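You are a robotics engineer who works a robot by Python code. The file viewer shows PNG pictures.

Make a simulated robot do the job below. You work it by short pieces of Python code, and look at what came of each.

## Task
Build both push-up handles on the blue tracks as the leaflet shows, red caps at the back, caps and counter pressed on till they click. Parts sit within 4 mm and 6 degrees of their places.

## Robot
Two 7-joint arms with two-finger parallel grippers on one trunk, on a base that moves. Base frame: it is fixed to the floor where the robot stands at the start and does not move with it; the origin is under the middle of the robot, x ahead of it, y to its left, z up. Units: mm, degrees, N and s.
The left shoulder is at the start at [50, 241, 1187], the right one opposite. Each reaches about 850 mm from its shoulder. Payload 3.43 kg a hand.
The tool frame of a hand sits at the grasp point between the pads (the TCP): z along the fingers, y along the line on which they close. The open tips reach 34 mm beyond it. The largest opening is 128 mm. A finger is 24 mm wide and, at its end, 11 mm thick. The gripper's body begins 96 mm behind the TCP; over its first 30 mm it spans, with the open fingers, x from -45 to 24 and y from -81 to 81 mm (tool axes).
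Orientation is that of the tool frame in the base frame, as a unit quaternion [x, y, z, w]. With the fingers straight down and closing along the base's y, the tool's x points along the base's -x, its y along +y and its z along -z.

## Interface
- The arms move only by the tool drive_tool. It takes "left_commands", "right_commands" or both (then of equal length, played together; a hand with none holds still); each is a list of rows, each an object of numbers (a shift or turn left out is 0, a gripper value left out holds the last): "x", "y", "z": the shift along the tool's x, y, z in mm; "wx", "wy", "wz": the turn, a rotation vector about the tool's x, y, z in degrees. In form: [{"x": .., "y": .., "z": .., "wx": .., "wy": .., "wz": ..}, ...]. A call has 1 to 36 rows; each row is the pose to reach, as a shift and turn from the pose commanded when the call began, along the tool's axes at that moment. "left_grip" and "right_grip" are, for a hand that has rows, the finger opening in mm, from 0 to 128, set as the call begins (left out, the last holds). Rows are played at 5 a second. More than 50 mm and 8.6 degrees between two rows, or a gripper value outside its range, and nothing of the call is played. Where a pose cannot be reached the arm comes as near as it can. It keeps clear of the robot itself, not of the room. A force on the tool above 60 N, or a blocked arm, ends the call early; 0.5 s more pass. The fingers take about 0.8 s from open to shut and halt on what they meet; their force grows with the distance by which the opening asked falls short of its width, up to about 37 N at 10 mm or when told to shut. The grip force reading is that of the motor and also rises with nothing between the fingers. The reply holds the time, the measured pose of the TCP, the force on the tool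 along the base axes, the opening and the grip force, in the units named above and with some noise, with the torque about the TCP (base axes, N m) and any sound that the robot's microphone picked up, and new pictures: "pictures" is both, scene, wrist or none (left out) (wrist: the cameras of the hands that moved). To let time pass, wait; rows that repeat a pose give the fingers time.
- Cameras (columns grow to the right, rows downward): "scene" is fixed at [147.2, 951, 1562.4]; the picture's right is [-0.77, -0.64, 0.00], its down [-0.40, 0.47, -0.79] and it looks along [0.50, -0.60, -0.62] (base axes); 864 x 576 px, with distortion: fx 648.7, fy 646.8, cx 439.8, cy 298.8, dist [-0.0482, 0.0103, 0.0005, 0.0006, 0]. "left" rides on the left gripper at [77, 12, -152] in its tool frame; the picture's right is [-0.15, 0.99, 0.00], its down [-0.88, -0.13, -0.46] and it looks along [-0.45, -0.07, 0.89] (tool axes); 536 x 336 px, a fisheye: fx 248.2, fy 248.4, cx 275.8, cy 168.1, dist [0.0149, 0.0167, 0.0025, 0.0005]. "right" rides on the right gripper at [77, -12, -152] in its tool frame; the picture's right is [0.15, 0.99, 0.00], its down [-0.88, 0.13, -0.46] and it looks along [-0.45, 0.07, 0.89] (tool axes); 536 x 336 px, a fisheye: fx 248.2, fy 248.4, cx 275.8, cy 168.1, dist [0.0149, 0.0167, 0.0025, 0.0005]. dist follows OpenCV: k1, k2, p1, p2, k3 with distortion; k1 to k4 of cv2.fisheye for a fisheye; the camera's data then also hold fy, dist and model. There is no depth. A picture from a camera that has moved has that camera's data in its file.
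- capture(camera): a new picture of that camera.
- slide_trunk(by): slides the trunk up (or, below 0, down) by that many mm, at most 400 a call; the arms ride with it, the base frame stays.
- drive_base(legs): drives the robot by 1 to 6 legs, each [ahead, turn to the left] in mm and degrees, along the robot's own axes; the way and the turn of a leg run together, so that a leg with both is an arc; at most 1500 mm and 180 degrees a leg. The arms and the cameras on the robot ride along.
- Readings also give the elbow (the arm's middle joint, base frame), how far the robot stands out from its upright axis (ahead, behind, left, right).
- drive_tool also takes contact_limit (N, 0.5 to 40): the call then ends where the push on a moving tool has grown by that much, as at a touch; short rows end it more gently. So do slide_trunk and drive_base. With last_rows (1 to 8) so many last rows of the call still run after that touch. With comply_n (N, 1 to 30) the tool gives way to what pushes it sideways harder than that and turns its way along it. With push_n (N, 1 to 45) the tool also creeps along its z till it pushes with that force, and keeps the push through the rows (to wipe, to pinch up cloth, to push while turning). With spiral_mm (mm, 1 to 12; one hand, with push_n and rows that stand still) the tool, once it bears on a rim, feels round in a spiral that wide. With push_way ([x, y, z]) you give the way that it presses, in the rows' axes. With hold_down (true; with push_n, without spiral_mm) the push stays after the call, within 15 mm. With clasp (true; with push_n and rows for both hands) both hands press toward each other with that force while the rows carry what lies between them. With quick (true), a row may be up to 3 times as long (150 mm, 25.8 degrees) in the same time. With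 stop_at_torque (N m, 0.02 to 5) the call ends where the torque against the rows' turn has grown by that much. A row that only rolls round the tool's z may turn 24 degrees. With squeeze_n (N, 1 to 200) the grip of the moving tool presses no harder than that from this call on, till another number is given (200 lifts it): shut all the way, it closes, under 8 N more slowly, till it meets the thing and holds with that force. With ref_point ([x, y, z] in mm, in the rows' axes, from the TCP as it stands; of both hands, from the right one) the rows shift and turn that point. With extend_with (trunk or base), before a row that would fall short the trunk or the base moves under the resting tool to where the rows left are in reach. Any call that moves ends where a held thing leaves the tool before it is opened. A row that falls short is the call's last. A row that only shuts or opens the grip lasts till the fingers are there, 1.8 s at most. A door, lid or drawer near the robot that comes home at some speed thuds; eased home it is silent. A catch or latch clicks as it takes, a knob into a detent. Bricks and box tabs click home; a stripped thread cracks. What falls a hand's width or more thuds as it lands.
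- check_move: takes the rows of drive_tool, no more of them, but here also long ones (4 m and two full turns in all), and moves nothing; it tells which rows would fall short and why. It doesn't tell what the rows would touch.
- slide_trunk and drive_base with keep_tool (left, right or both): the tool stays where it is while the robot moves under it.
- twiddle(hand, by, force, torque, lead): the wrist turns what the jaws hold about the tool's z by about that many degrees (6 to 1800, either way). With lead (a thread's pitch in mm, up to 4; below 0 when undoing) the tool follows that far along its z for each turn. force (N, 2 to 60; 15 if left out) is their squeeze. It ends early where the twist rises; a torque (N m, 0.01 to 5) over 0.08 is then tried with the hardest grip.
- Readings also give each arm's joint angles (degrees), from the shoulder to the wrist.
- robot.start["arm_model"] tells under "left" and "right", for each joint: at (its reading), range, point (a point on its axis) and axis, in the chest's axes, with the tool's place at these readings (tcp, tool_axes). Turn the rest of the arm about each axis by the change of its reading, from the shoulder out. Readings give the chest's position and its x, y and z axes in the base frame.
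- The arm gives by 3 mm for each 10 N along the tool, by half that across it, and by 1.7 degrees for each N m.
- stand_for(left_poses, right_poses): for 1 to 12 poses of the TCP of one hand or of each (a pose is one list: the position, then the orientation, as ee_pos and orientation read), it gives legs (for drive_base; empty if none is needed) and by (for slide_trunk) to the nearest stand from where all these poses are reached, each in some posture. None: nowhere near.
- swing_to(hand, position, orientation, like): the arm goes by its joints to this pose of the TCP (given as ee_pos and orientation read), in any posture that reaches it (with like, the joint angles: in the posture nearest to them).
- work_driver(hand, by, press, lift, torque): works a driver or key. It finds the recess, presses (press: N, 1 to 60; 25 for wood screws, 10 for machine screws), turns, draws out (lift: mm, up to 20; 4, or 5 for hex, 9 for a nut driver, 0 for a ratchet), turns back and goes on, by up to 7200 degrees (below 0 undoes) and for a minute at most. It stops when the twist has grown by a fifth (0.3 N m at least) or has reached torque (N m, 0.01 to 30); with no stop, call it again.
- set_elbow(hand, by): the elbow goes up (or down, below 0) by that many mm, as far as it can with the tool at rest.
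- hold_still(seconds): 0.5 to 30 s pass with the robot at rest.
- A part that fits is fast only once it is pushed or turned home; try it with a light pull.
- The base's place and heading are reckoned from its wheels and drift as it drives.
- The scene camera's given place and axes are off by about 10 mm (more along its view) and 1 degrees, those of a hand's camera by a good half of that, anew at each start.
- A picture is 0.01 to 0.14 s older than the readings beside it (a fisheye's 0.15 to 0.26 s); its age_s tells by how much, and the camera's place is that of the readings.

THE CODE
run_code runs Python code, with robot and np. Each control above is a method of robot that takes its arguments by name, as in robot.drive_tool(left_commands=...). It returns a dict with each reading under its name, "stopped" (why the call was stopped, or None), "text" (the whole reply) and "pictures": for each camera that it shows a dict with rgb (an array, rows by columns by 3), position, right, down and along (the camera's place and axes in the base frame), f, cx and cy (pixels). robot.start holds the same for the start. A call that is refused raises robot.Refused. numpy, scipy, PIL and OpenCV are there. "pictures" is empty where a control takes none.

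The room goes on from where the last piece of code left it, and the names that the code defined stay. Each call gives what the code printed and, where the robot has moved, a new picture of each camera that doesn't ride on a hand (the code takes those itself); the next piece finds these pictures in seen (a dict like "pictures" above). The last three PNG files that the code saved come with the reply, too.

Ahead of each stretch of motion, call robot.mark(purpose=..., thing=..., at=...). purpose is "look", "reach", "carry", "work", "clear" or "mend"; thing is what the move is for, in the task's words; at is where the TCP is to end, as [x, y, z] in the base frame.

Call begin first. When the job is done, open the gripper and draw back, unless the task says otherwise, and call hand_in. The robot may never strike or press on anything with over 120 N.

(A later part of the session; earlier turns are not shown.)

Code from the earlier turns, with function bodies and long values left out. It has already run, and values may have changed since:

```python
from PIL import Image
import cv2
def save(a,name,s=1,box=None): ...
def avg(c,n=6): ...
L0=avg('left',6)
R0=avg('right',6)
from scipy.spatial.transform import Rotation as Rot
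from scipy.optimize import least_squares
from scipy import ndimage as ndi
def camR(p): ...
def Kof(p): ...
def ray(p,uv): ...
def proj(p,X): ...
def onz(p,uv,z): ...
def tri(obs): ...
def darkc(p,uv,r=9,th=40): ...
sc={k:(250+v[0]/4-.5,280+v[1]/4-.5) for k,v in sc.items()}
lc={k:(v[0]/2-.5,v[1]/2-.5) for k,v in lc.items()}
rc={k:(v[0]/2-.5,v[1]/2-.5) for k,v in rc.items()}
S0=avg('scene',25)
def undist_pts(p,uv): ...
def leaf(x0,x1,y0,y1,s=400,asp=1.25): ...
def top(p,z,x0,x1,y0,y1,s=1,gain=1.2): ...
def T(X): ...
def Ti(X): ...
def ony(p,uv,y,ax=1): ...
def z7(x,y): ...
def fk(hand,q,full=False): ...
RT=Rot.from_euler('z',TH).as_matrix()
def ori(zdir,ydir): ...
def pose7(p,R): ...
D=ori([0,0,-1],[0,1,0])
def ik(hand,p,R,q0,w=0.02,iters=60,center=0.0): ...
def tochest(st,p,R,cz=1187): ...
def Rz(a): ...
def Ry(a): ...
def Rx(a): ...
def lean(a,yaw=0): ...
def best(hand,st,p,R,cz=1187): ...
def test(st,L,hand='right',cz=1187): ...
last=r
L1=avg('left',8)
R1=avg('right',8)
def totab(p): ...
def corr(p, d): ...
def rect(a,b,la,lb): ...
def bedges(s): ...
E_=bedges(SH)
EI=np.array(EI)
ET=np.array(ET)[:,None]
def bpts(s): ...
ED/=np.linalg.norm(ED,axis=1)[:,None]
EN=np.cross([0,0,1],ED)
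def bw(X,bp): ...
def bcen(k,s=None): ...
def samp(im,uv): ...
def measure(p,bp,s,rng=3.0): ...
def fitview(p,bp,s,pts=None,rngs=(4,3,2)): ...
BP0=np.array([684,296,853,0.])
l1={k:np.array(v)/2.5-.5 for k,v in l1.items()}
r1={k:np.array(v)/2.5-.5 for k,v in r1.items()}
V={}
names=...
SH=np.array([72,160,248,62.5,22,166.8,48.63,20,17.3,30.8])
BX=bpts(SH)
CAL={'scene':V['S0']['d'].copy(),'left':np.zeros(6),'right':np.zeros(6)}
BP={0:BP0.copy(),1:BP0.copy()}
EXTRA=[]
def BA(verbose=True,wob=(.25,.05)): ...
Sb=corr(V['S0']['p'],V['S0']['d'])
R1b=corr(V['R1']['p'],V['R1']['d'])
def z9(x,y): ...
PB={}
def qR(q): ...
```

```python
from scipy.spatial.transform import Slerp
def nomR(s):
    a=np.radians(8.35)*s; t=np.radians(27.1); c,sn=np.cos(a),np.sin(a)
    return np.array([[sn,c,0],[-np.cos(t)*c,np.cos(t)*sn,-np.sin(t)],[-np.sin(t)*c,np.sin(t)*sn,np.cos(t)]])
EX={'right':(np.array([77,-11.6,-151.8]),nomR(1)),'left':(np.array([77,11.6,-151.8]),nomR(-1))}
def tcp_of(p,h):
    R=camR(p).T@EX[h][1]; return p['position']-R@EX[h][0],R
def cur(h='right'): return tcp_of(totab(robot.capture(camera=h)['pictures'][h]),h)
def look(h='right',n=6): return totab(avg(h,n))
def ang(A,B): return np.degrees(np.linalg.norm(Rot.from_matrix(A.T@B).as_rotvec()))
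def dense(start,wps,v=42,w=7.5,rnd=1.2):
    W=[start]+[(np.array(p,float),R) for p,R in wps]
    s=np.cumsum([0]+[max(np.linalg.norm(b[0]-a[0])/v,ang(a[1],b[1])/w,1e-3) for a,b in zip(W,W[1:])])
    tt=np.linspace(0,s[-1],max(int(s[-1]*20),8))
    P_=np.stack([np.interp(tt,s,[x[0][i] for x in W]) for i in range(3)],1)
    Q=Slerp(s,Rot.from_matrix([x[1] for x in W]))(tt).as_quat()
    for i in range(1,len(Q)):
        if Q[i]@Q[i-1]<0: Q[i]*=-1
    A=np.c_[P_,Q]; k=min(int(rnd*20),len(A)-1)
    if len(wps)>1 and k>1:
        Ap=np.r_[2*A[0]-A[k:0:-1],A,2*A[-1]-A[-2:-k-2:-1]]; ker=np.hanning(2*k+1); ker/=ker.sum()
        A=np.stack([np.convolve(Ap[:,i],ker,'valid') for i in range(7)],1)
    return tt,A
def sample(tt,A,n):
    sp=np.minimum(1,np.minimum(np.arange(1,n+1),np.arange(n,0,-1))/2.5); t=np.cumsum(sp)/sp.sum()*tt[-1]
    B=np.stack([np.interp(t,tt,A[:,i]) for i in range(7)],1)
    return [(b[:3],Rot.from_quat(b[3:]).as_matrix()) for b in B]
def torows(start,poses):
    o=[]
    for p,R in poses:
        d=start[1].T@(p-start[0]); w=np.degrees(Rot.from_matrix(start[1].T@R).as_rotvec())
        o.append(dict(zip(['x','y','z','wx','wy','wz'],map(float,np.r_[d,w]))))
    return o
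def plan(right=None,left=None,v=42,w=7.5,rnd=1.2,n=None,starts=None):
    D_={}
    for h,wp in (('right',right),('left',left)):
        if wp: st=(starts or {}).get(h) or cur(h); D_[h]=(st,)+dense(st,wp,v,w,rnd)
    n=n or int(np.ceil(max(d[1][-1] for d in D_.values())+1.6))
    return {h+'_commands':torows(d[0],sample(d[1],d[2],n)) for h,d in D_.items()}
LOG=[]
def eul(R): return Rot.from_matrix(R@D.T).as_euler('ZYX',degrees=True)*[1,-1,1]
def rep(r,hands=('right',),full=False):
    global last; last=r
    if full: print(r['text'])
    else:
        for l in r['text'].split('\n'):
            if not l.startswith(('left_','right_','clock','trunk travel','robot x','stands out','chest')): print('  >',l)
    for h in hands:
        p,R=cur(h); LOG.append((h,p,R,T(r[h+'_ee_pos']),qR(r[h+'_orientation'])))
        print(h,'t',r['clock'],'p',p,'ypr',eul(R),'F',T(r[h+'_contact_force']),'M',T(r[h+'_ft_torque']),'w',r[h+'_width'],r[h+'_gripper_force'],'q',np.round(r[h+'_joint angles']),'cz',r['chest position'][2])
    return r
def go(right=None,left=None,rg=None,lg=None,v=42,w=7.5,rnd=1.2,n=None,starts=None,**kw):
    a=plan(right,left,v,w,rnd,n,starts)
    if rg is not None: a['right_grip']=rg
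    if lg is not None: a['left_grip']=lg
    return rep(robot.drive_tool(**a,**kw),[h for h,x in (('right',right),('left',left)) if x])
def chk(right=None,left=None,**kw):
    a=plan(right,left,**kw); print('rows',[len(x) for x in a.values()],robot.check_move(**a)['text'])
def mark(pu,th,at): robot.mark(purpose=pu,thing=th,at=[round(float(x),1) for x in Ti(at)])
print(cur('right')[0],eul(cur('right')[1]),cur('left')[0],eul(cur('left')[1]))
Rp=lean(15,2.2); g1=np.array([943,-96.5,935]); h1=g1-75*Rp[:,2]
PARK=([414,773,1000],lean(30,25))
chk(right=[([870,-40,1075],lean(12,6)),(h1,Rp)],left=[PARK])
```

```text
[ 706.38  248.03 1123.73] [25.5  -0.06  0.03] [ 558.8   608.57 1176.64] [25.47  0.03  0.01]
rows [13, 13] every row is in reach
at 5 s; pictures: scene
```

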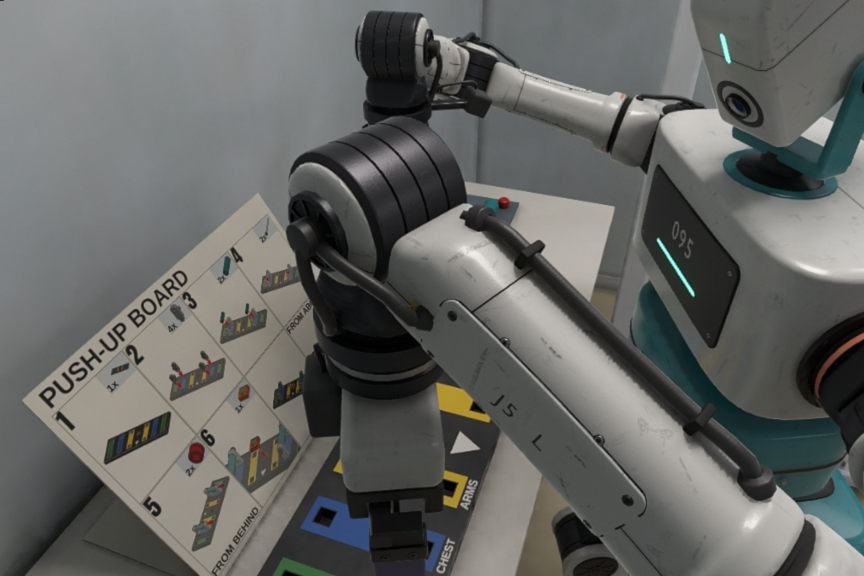

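```python
mark('reach','first post',g1)
r=go(right=[([870,-40,1075],lean(12,6)),(h1,Rp)],left=[PARK],rg=50)
R2=look('right',8); L2=look('left',6)
save(np.clip(R2['rgb']*1.3,0,255),'a.png',2.5)
save(np.clip(L2['rgb']*1.3,0,255),'b.png',2)
print(h1)
```

```text
> left joints allow a turn about the tool's z of: [190.0, -150.0]
  > right joints allow a turn about the tool's z of: [310.0, -20.0]
right t 8.1 p [ 926.49  -96.38 1007.79] ypr [ 2.34 15.03 -0.36] F [ 0.44 -0.26  0.4 ] M [0.   0.01 0.  ] w 50.4 0.1 q [  97.   81.  -89.   92.  -97.   86. -146.] cz 1185.5
left t 8.1 p [413.97 773.18 999.56] ypr [24.79 29.95  0.26] F [-0.27  0.73  0.2 ] M [-0.   -0.01  0.  ] w 127.9 0.1 q [103. 109. -97. 125.  81. -68.  17.] cz 1185.5
[ 923.6   -97.25 1007.44]
at 8 s; pictures: scene, a.png, b.png
```

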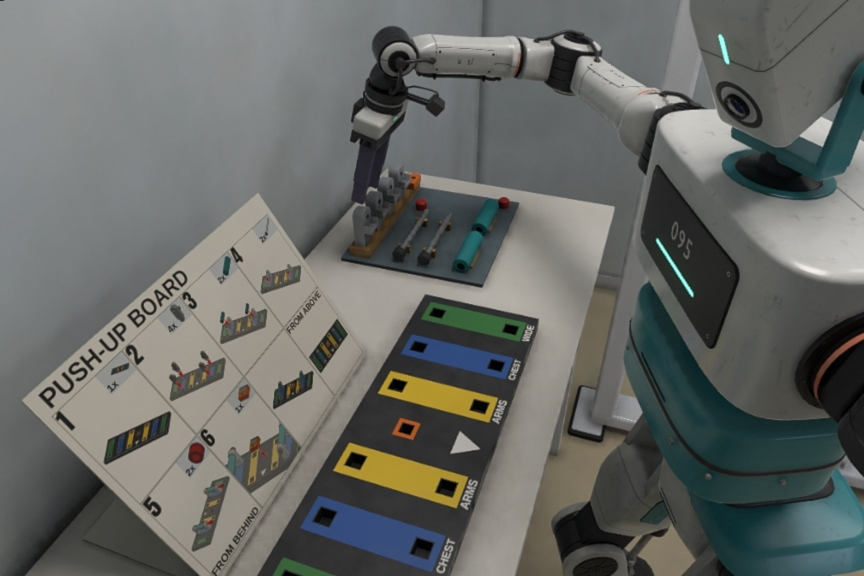

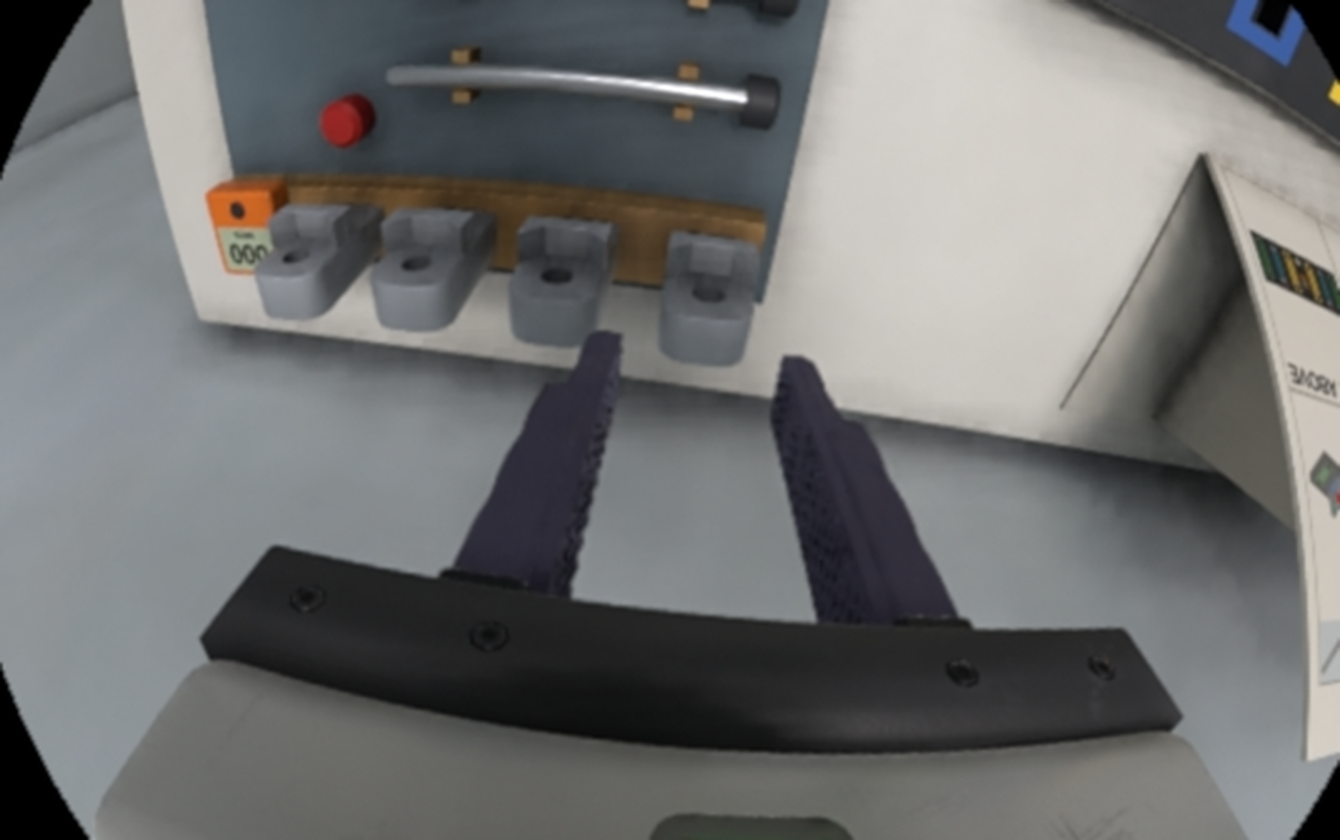

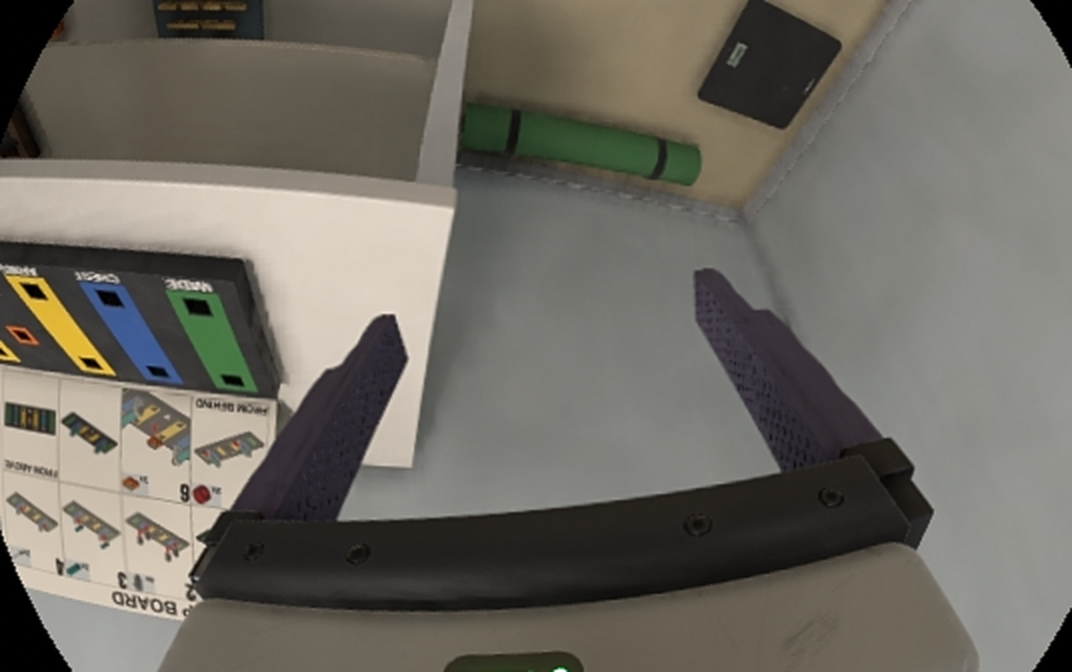

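```python
def zoom(p,box,s,name,gain=1.4,polys=(),gamma=1.0):
    im=Image.fromarray((np.clip(p['rgb']*gain/255,0,1)**gamma*255).astype(np.uint8)).crop(box); im=np.array(im.resize((int(im.width*s),int(im.height*s)),Image.BICUBIC))
    for k,X in enumerate(polys):
        uv=(proj(p,np.atleast_2d(X))+.5-box[:2])*s
        if len(uv)==1: cv2.drawMarker(im,tuple(int(round(x)) for x in uv[0]),(255,0,255),cv2.MARKER_CROSS,14,1)
        else: cv2.polylines(im,[np.round(uv*16).astype(np.int32)],False,(0,255,0),1,cv2.LINE_AA,4)
    if name: Image.fromarray(im).save(name)
    return im
zoom(R2,(70,20,340,170),6,'a.png')
R1t=V['R1']['p']
def fing(p,h,w):
    P_,R=tcp_of(p,h); return [np.array([[12,s*w/2,0],[12,s*w/2,34],[-12,s*w/2,34],[-12,s*w/2,0],[-12,s*w/2,34],[12,s*w/2,34],[12,s*(w/2+11),34]])@R.T+P_ for s in (1,-1)]
a=zoom(R2,(210,120,350,190),10,None,1.6,fing(R2,'right',50.2))
b=np.hstack([zoom(R1t,(150,115,220,185),10,None,1.6,fing(R1t,'right',128)),zoom(R1t,(335,135,405,205),10,None,1.6,fing(R1t,'right',128))])
save(np.vstack([a,b]),'b.png')
S2=totab(avg('scene',6))
zoom(S2,(335,90,435,260),7,'c.png')
```

```text
at 8 s; pictures: a.png, b.png, c.png
```

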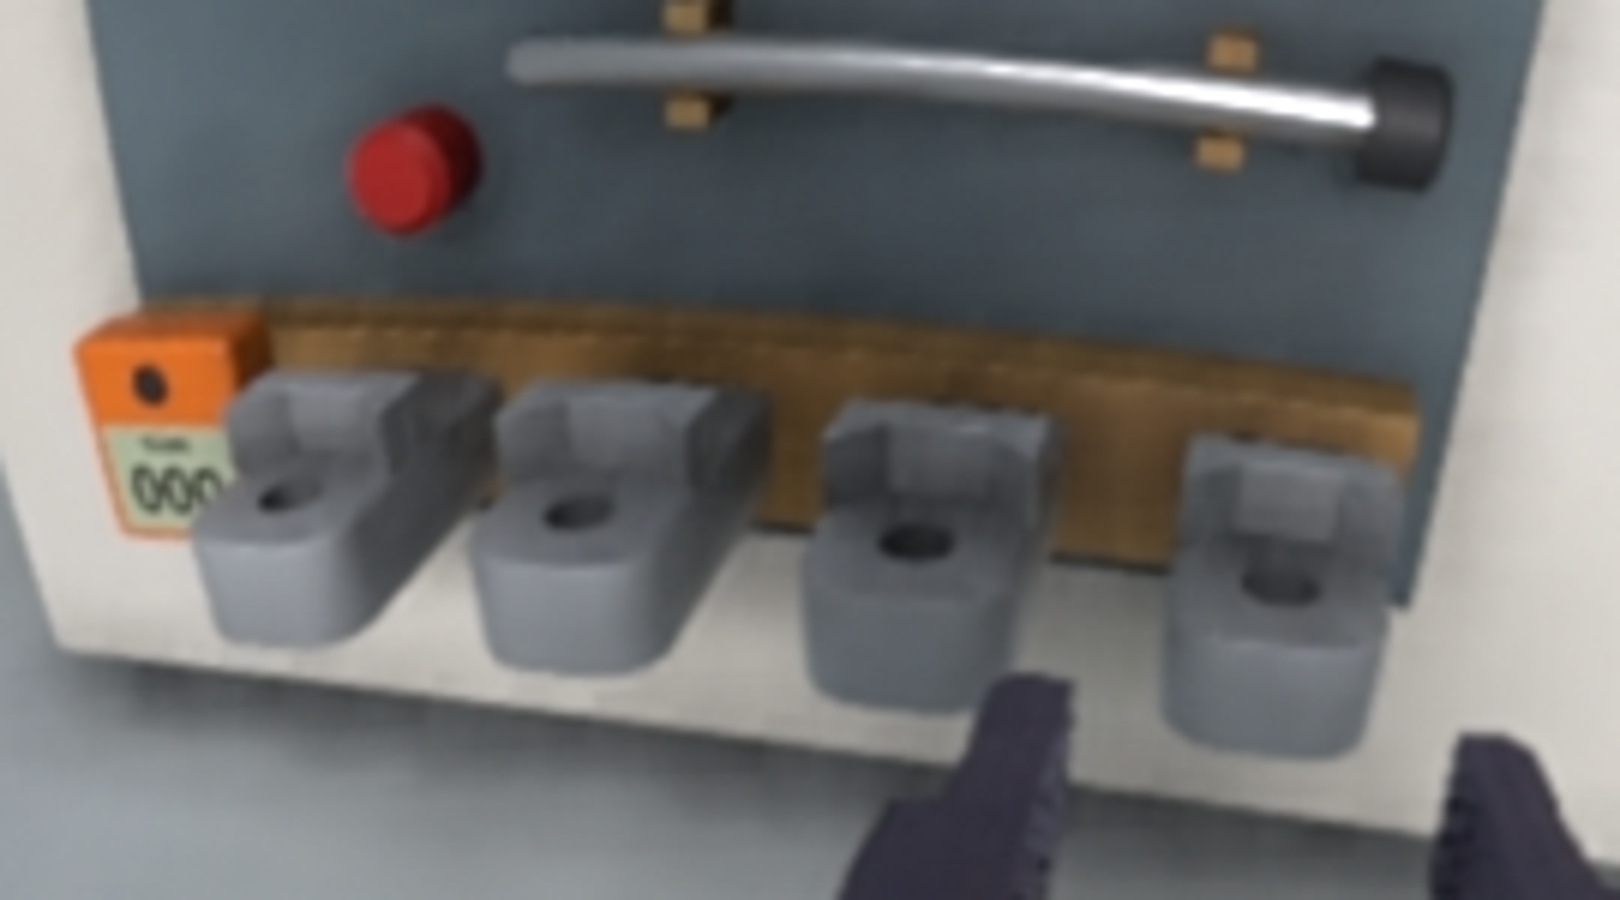

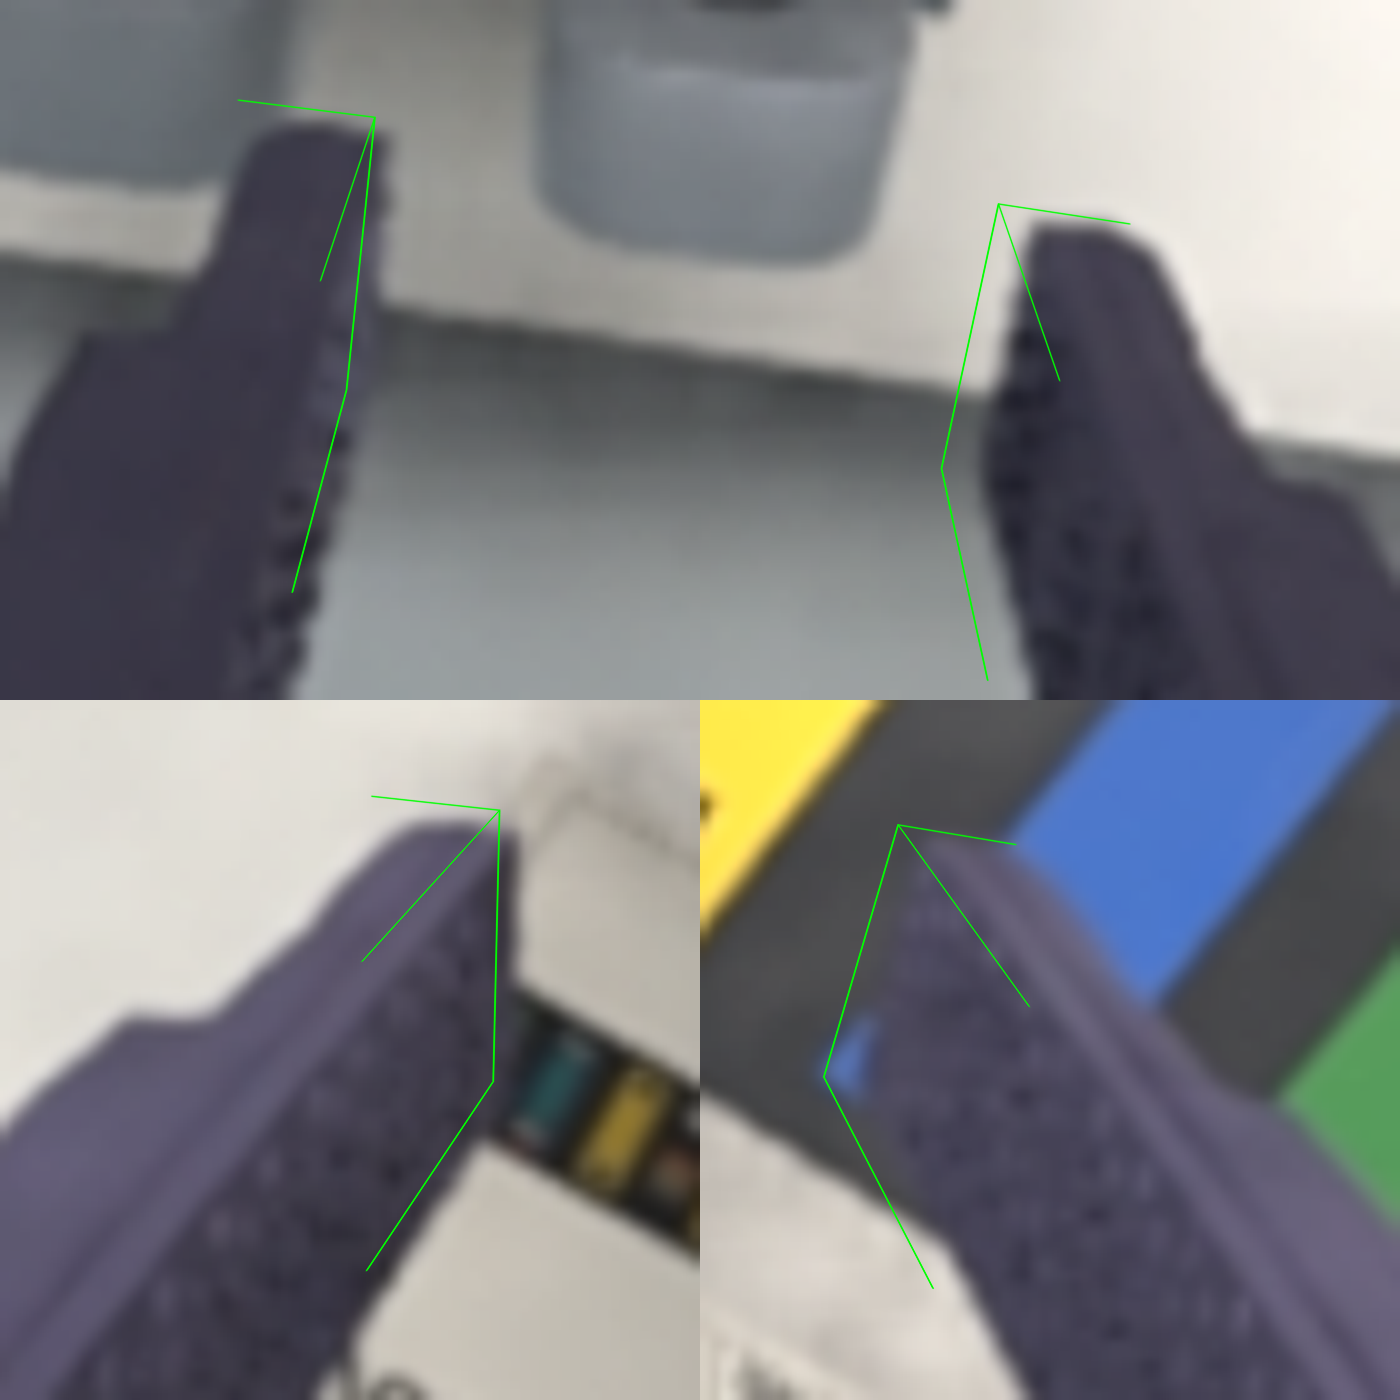

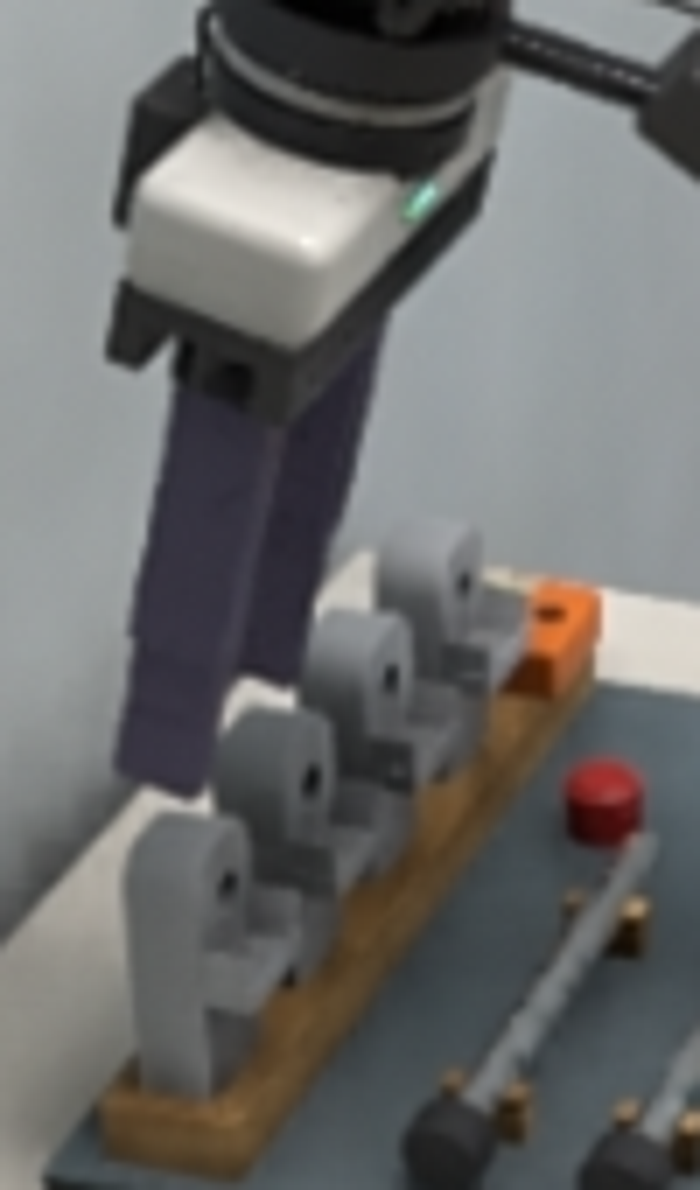

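```python
def zz(x,y,box,s): return np.array([box[0]+x/s-.5,box[1]+y/s-.5])
FO=[(50.2,12,-1,zz(390,130,(210,120),10)),(50.2,12,1,zz(1033,215,(210,120),10)),(50.2,-12,1,zz(982,478,(210,120),10)),(50.2,-12,-1,zz(370,400,(210,120),10)),
(128,12,-1,zz(520,122,(150,115),10)),(128,-12,-1,zz(515,393,(150,115),10)),(128,12,1,zz(230,135,(335,135),10)),(128,-12,1,zz(162,390,(335,135),10))]
def toolcam(h,d):
    p=dict(R2 if h=='right' else L2); p['position']=EX[h][0]; p['right'],p['down'],p['along']=EX[h][1]; return corr(p,d)
def f_fing(c,b):
    X=np.array([[x,s*(w/2+.6),34] for w,x,s,_ in FO]); return ((proj(toolcam('right',c['right']),X)-np.array([f[3] for f in FO]))/1.0).ravel()
def z6(x,y): return zz(x,y,(70,20),6)
TIE={'bore1':((228,463),(527,1067),(1279,585)),'bore2':((312,357),(349,953),(915,541)),'bore3':((391,256),(194,849),(579,511)),'bore4':((463,162),(50,752),(290,494)),'btn':((550,192),(44,621),(149,385)),'hold1':((519,669),(724,664),(1233,51)),'hold2':((455,658),(702,742),(1220,153)),'hold3':((637,487),(440,509),(686,14)),'hold4':((577,479),(424,583),(686,113))}
def tieobs(k,c,b):
    s=corr(V['S0']['p'],c['scene']); Rb=Rz(b[1][3]-b[0][3]); s['position']=Rb@(s['position']-b[0][:3])+b[1][:3]
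    for a in ['right','down','along']: s[a]=Rb@s[a]
    return [(s,np.array(z7(*TIE[k][0]))),(corr(R1t,c['right']),np.array(z9(*TIE[k][1]))),(corr(R2,c['right']),z6(*TIE[k][2]))]
RAYS={k:[camR(p)@ray(p,uv) for p,uv in tieobs(k,CAL,BP)] for k in TIE}
def f_tie(c,b):
    cams=[o[0] for o in tieobs('btn',c,b)]; Ms=[camR(p) for p in cams]; out=[]
    for k in TIE:
        A=np.zeros((3,3)); bb=np.zeros(3); N=[]
        for p,M,d in zip(cams,Ms,RAYS[k]):
            d=M.T@d; n=np.eye(3)-np.outer(d,d); N.append(n); A+=n; bb+=n@p['position']
        X=np.linalg.solve(A,bb); out+=[n@(X-p['position'])/.7 for n,p in zip(N,cams)]
    return np.concatenate(out)
EXTRA[:]=[f_fing,f_tie]
def addview(nm,p,cam,st):
    m=measure(corr(p,CAL[cam]),BP[st],SH,3); V[nm]=dict(p=p,cam=cam,st=st,m=m); return len(m[0])
print(addview('L2',L2,'left',1),addview('R2',R2,'right',1))
BA()
for k in TIE: print(k,tri(tieobs(k,CAL,BP)))
def postm(w=36,t=24,h=60,top=18,rc=14,rb=6,cl=14):
    # origin: foot centre; x: away from the cradle
    a=np.radians(np.linspace(0,90,8)); pr=[(w/2,0)]+[(w/2-rc+rc*np.cos(x),h+top-rc+rc*np.sin(x)) for x in a]; pr+= [(-y,z) for y,z in pr[::-1]]; pr.append(pr[0])
    c=np.linspace(0,2*np.pi,24)
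    o=[np.array([[x,y,z] for y,z in pr]) for x in (-t/2,t/2)]+[np.c_[np.full(24,-t/2),rb*np.cos(c),h+rb*np.sin(c)]]
    o+=[np.array([[x,y,h+z] for y,z in [(-w/2,-6),(-7.5,-17),(7.5,-17),(w/2,-6)]]) for x in (-t/2,-t/2-cl)]
    return o
def place(m,p,R): return [x@R.T+p for x in m]
def C(p,cam='right'): return corr(p,CAL[cam])
B=[tri(tieobs('bore%d'%i,CAL,BP))[0] for i in (1,2,3,4)]
pl=sum([place(postm(),b+Rz(2.2)@[12,0,-60],Rz(2.2)) for b in B],[])
zoom(C(R2),(90,60,330,160),6,'a.png',1.5,pl)
zoom(tieobs('btn',CAL,BP)[0][0],(340,155,430,265),9,'b.png',1.4,pl)
```

```text
48 3
scene [17.88 -1.45 19.53 -0.34 -0.05 -0.09] +- [2.2  1.43 1.45 0.05 0.1  0.1 ]
left [-1.47 -9.21 -8.87  0.2   0.58 -0.24] +- [0.76 1.17 1.18 0.09 0.09 0.09]
right [-2.04 -0.61  0.2   0.05 -0.13 -0.26] +- [0.4  0.54 0.92 0.13 0.08 0.05]
board 0 [669.73 296.37 863.02   1.1 ] +- [1.35 1.01 1.25 0.12]
board 1 [669.   297.47 862.9    1.54] +- [0.73 0.46 0.91 0.08]
S0 257 0.08 [ 0.02 -0.01 -0.    0.01  0.01 -0.  ]
L0 231 0.07 [ 0.01  0.01  0.   -0.03 -0.01 -0.  ]
L1 192 0.09 [ 0.24 -0.19  0.07  0.07  0.09  0.02]
R1 239 0.09 [-0.1   0.01  0.15 -0.   -0.04  0.02]
L2 48 0.17 [-0.26  0.15 -0.09 -0.04 -0.07 -0.02]
R2 3 0.29 [ 0.11  0.09 -0.08 -0.    0.03  0.03]
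bore1 (array([933.08, -95.36, 925.35]), [array([ 0.2, -0. ]), array([0.1, 0.1]), array([-0.1,  0.2])])
bore2 (array([ 936.33, -154.85,  925.26]), [array([ 0.2, -0.2]), array([0.3, 0.2]), array([-0.2,  0.1])])
bore3 (array([ 939.45, -214.  ,  925.27]), [array([0.1, 0.1]), array([-0. ,  0.2]), array([-0. , -0.1])])
bore4 (array([ 943.18, -274.32,  924.94]), [array([0.2, 0.1]), array([-0. ,  0.3]), array([-0.1, -0.1])])
btn (array([ 945.65, -341.82,  881.94]), [array([-0.2, -0.2]), array([ 0.1, -0. ]), array([-0.1, -0.3])])
hold1 (array([ 861.87, -118.91,  861.17]), [array([-0. ,  0.3]), array([-0.4,  0.1]), array([ 0.2, -0.2])])
hold2 (array([ 880.84, -118.01,  861.52]), [array([-0.2,  0. ]), array([-0.1,  0. ]), array([-0. , -0.4])])
hold3 (array([ 867.66, -219.88,  860.66]), [array([-0.1,  0.1]), array([-0.1,  0. ]), array([ 0. , -0.2])])
hold4 (array([ 886.85, -219.74,  859.76]), [array([-0.3, -0.1]), array([0.1, 0. ]), array([-0.2, -0.5])])
at 8 s; pictures: a.png, b.png
```

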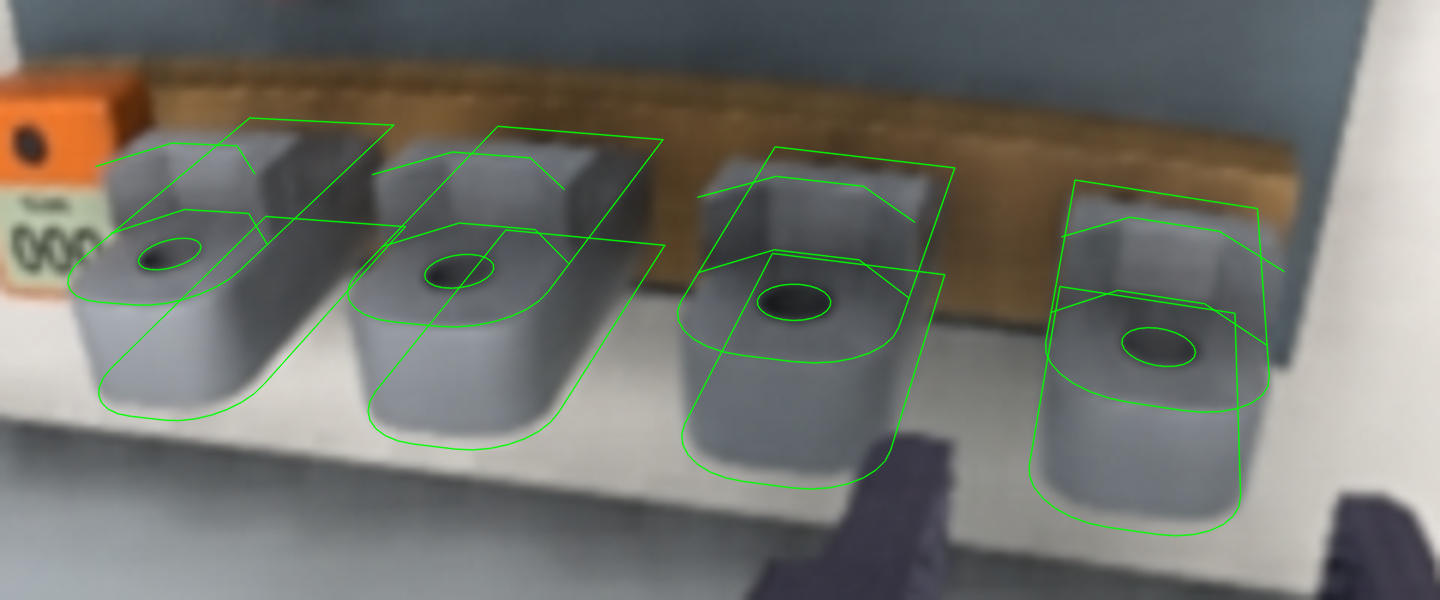

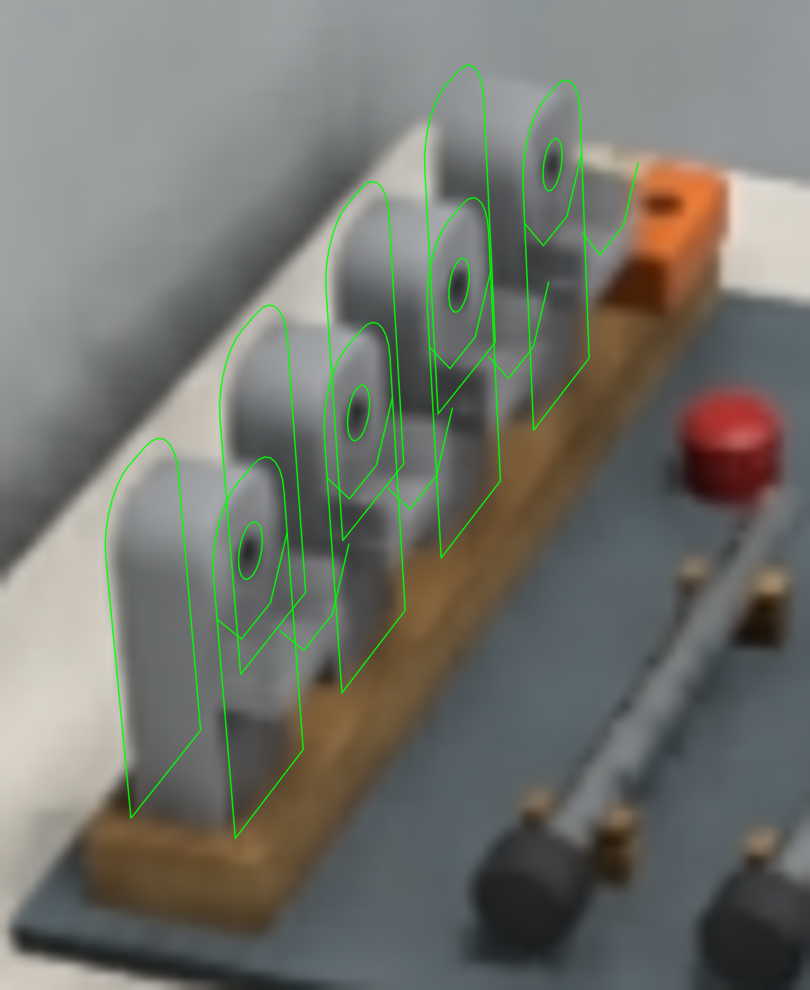

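```python
PM=postm(34,22,58,16,13,5.8,15)
Rp=lean(15,3.2); g1=np.array([938.7,-95.1,934])
r=go(right=[(g1,Rp)],v=25)
R3=look('right',8)
pl=sum([place(PM,b+Rz(3.2)@[11,0,-58],Rz(3.2)) for b in B],[])
zoom(C(R3),(40,40,380,230),4.5,'a.png',1.6,pl)
zoom(C(R3),(210,70,360,210),7,'b.png',1.8)
```

```text
> right joints allow a turn about the tool's z of: [310.0, -20.0]
right t 9.6 p [938.09 -93.62 933.93] ypr [ 3.21 15.03  0.37] F [-0.68  0.77 -0.3 ] M [-0.03 -0.01  0.02] w 50.4 0.1 q [  88.   79.  -92.   89.  -98.   73. -146.] cz 1185.5
at 10 s; pictures: scene, a.png, b.png
```

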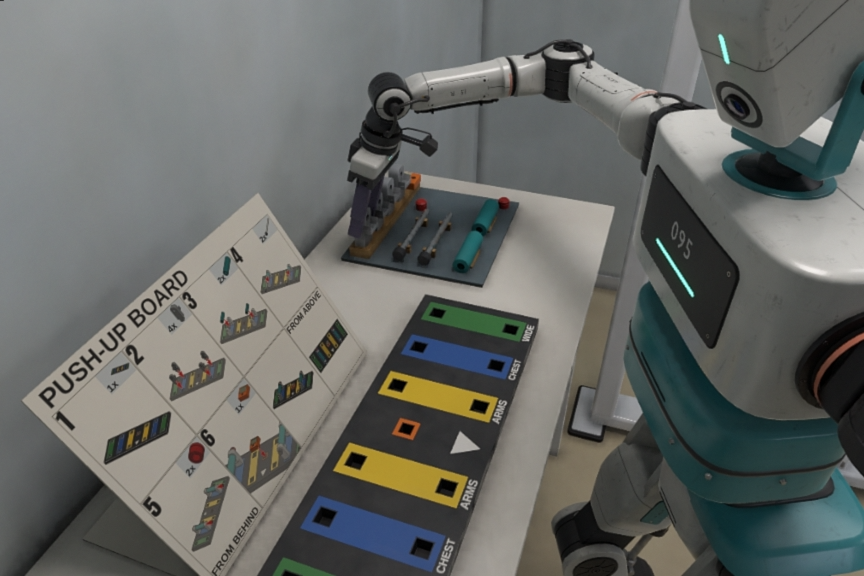

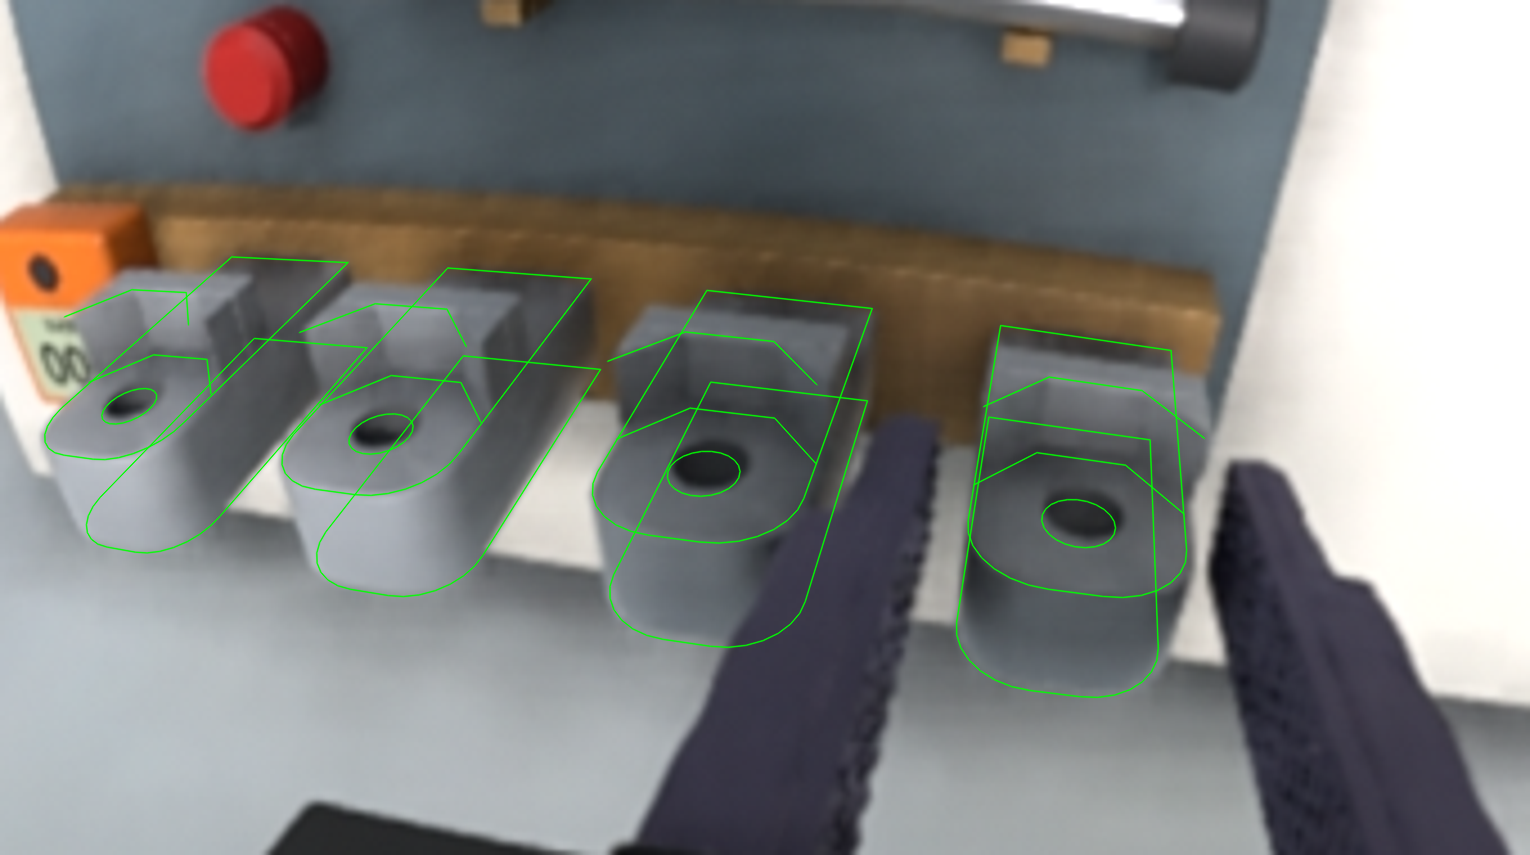

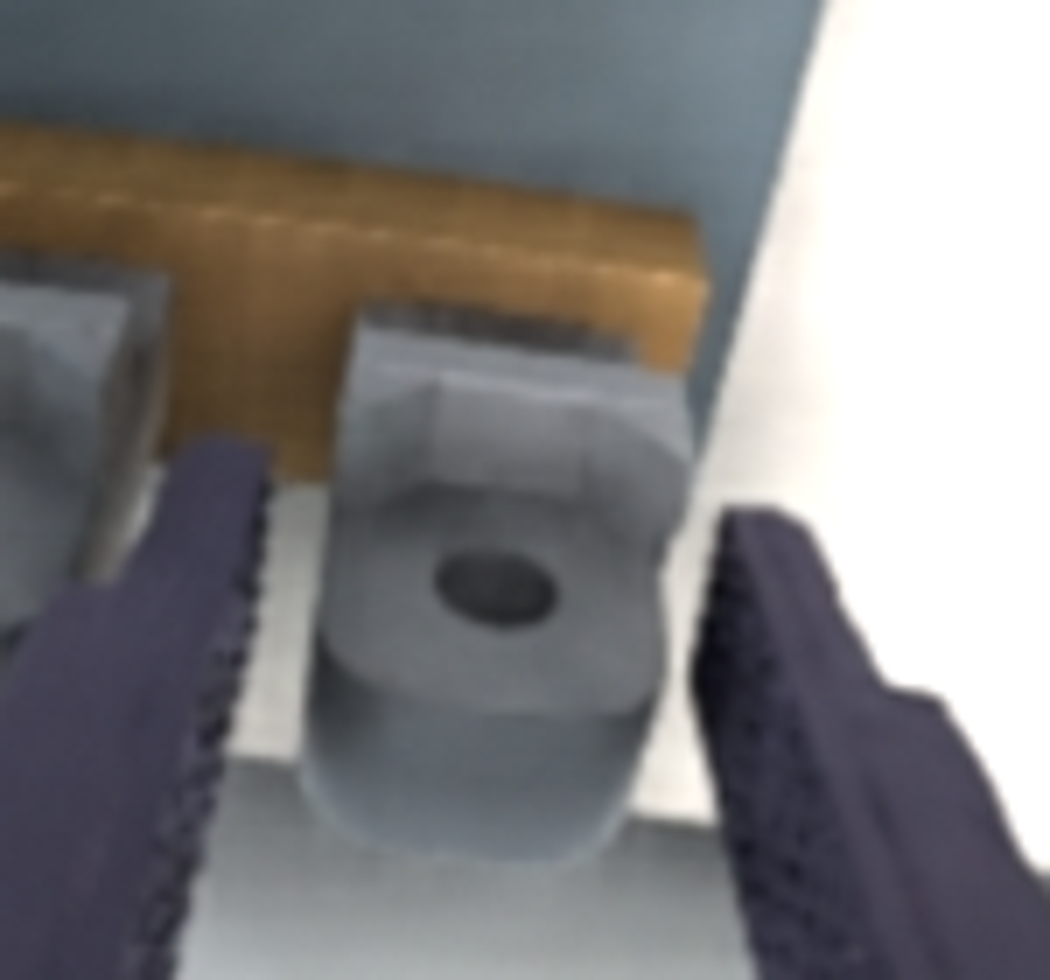

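```python
def blend(a,b,al):
    return (a[0]*(1-al)+b[0]*al, a[1]@Rot.from_rotvec(al*Rot.from_matrix(a[1].T@b[1]).as_rotvec()).as_matrix())
CMD={'right':blend((g1,Rp),cur('right'),.5),'left':blend((np.array(PARK[0],float),PARK[1]),cur('left'),.6)}
def mv(right=None,left=None,al=.3,**kw):
    r=go(right=right,left=left,starts=CMD,**kw)
    for h,wp in (('right',right),('left',left)):
        if wp:
            m=cur(h); t=(np.array(wp[-1][0],float),wp[-1][1])
            print('   off',m[0]-t[0],'%.2f'%ang(m[1],t[1]),r['stopped'])
            CMD[h]=m if (r['stopped'] or 'push_n' in kw or 'comply_n' in kw) else blend(t,m,al)
    return r
def grip(w,h='right',n=1,**kw):
    return rep(robot.drive_tool(**{h+'_commands':[{}]*n,h+'_grip':w},**kw),[h])
r=grip(0)
R4=look('right',8)
zoom(C(R4),(210,70,360,210),7,'b.png',1.8)
```

```text
> right joints allow a turn about the tool's z of: [310.0, -20.0]
right t 10.7 p [937.94 -93.68 934.92] ypr [ 3.16 15.36  0.03] F [ 0.86 -1.47  1.5 ] M [-0.1  -0.05 -0.02] w 35.6 36.9 q [  88.   79.  -92.   90.  -99.   73. -146.] cz 1185.6
at 11 s; pictures: scene, b.png
```

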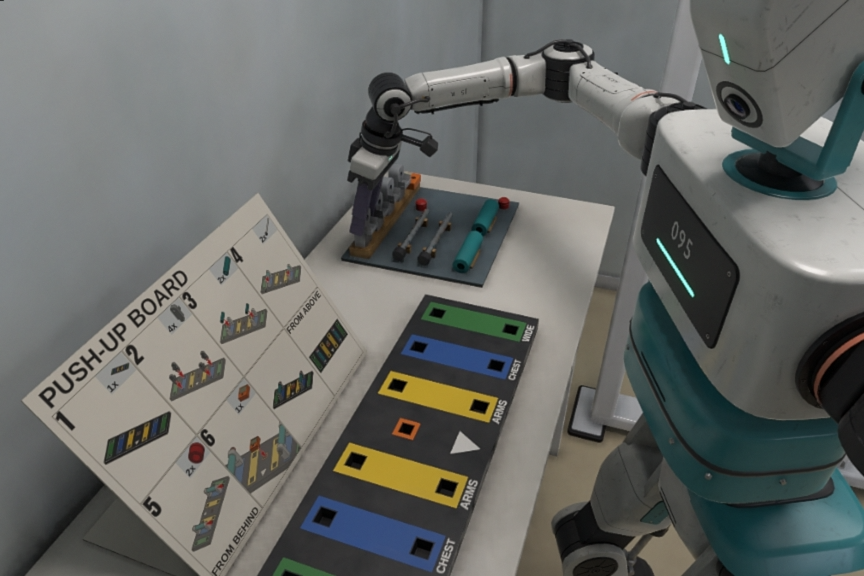

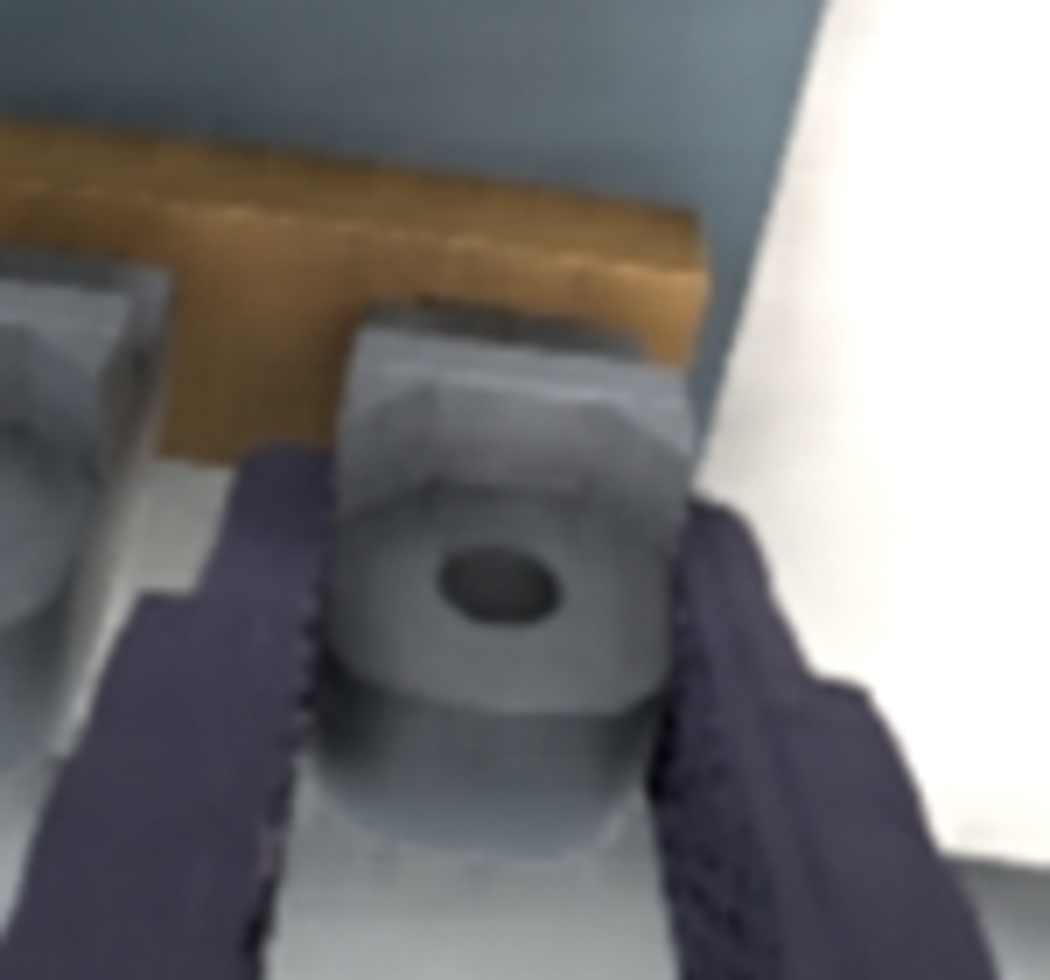

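```python
PICK1=cur('right')
tg=bw(bcen('bLb'),BP[1]); print(tg)
mark('carry','first post to the back socket of the left blue track',tg+[-6,0,67])
r=mv(right=[(CMD['right'][0]+[0,0,45],CMD['right'][1])],v=13)
R5=look('right',8); S5=totab(avg('scene',8))
zoom(C(R5),(210,50,360,210),7,'a.png',1.8)
zoom(S5,(335,150,435,265),9,'b.png')
```

```text
[727.18 459.09 862.9 ]
  > right joints allow a turn about the tool's z of: [320.0, -20.0]
right t 12.2 p [937.54 -93.96 978.96] ypr [ 3.34 15.12  0.07] F [ 0.49 -0.7  -0.8 ] M [0.03 0.01 0.03] w 35.6 36.9 q [  94.   80.  -92.   90.  -97.   80. -147.] cz 1189.7
   off [-0.86  0.39 -0.  ] 0.19 None
at 12 s; pictures: scene, a.png, b.png
```

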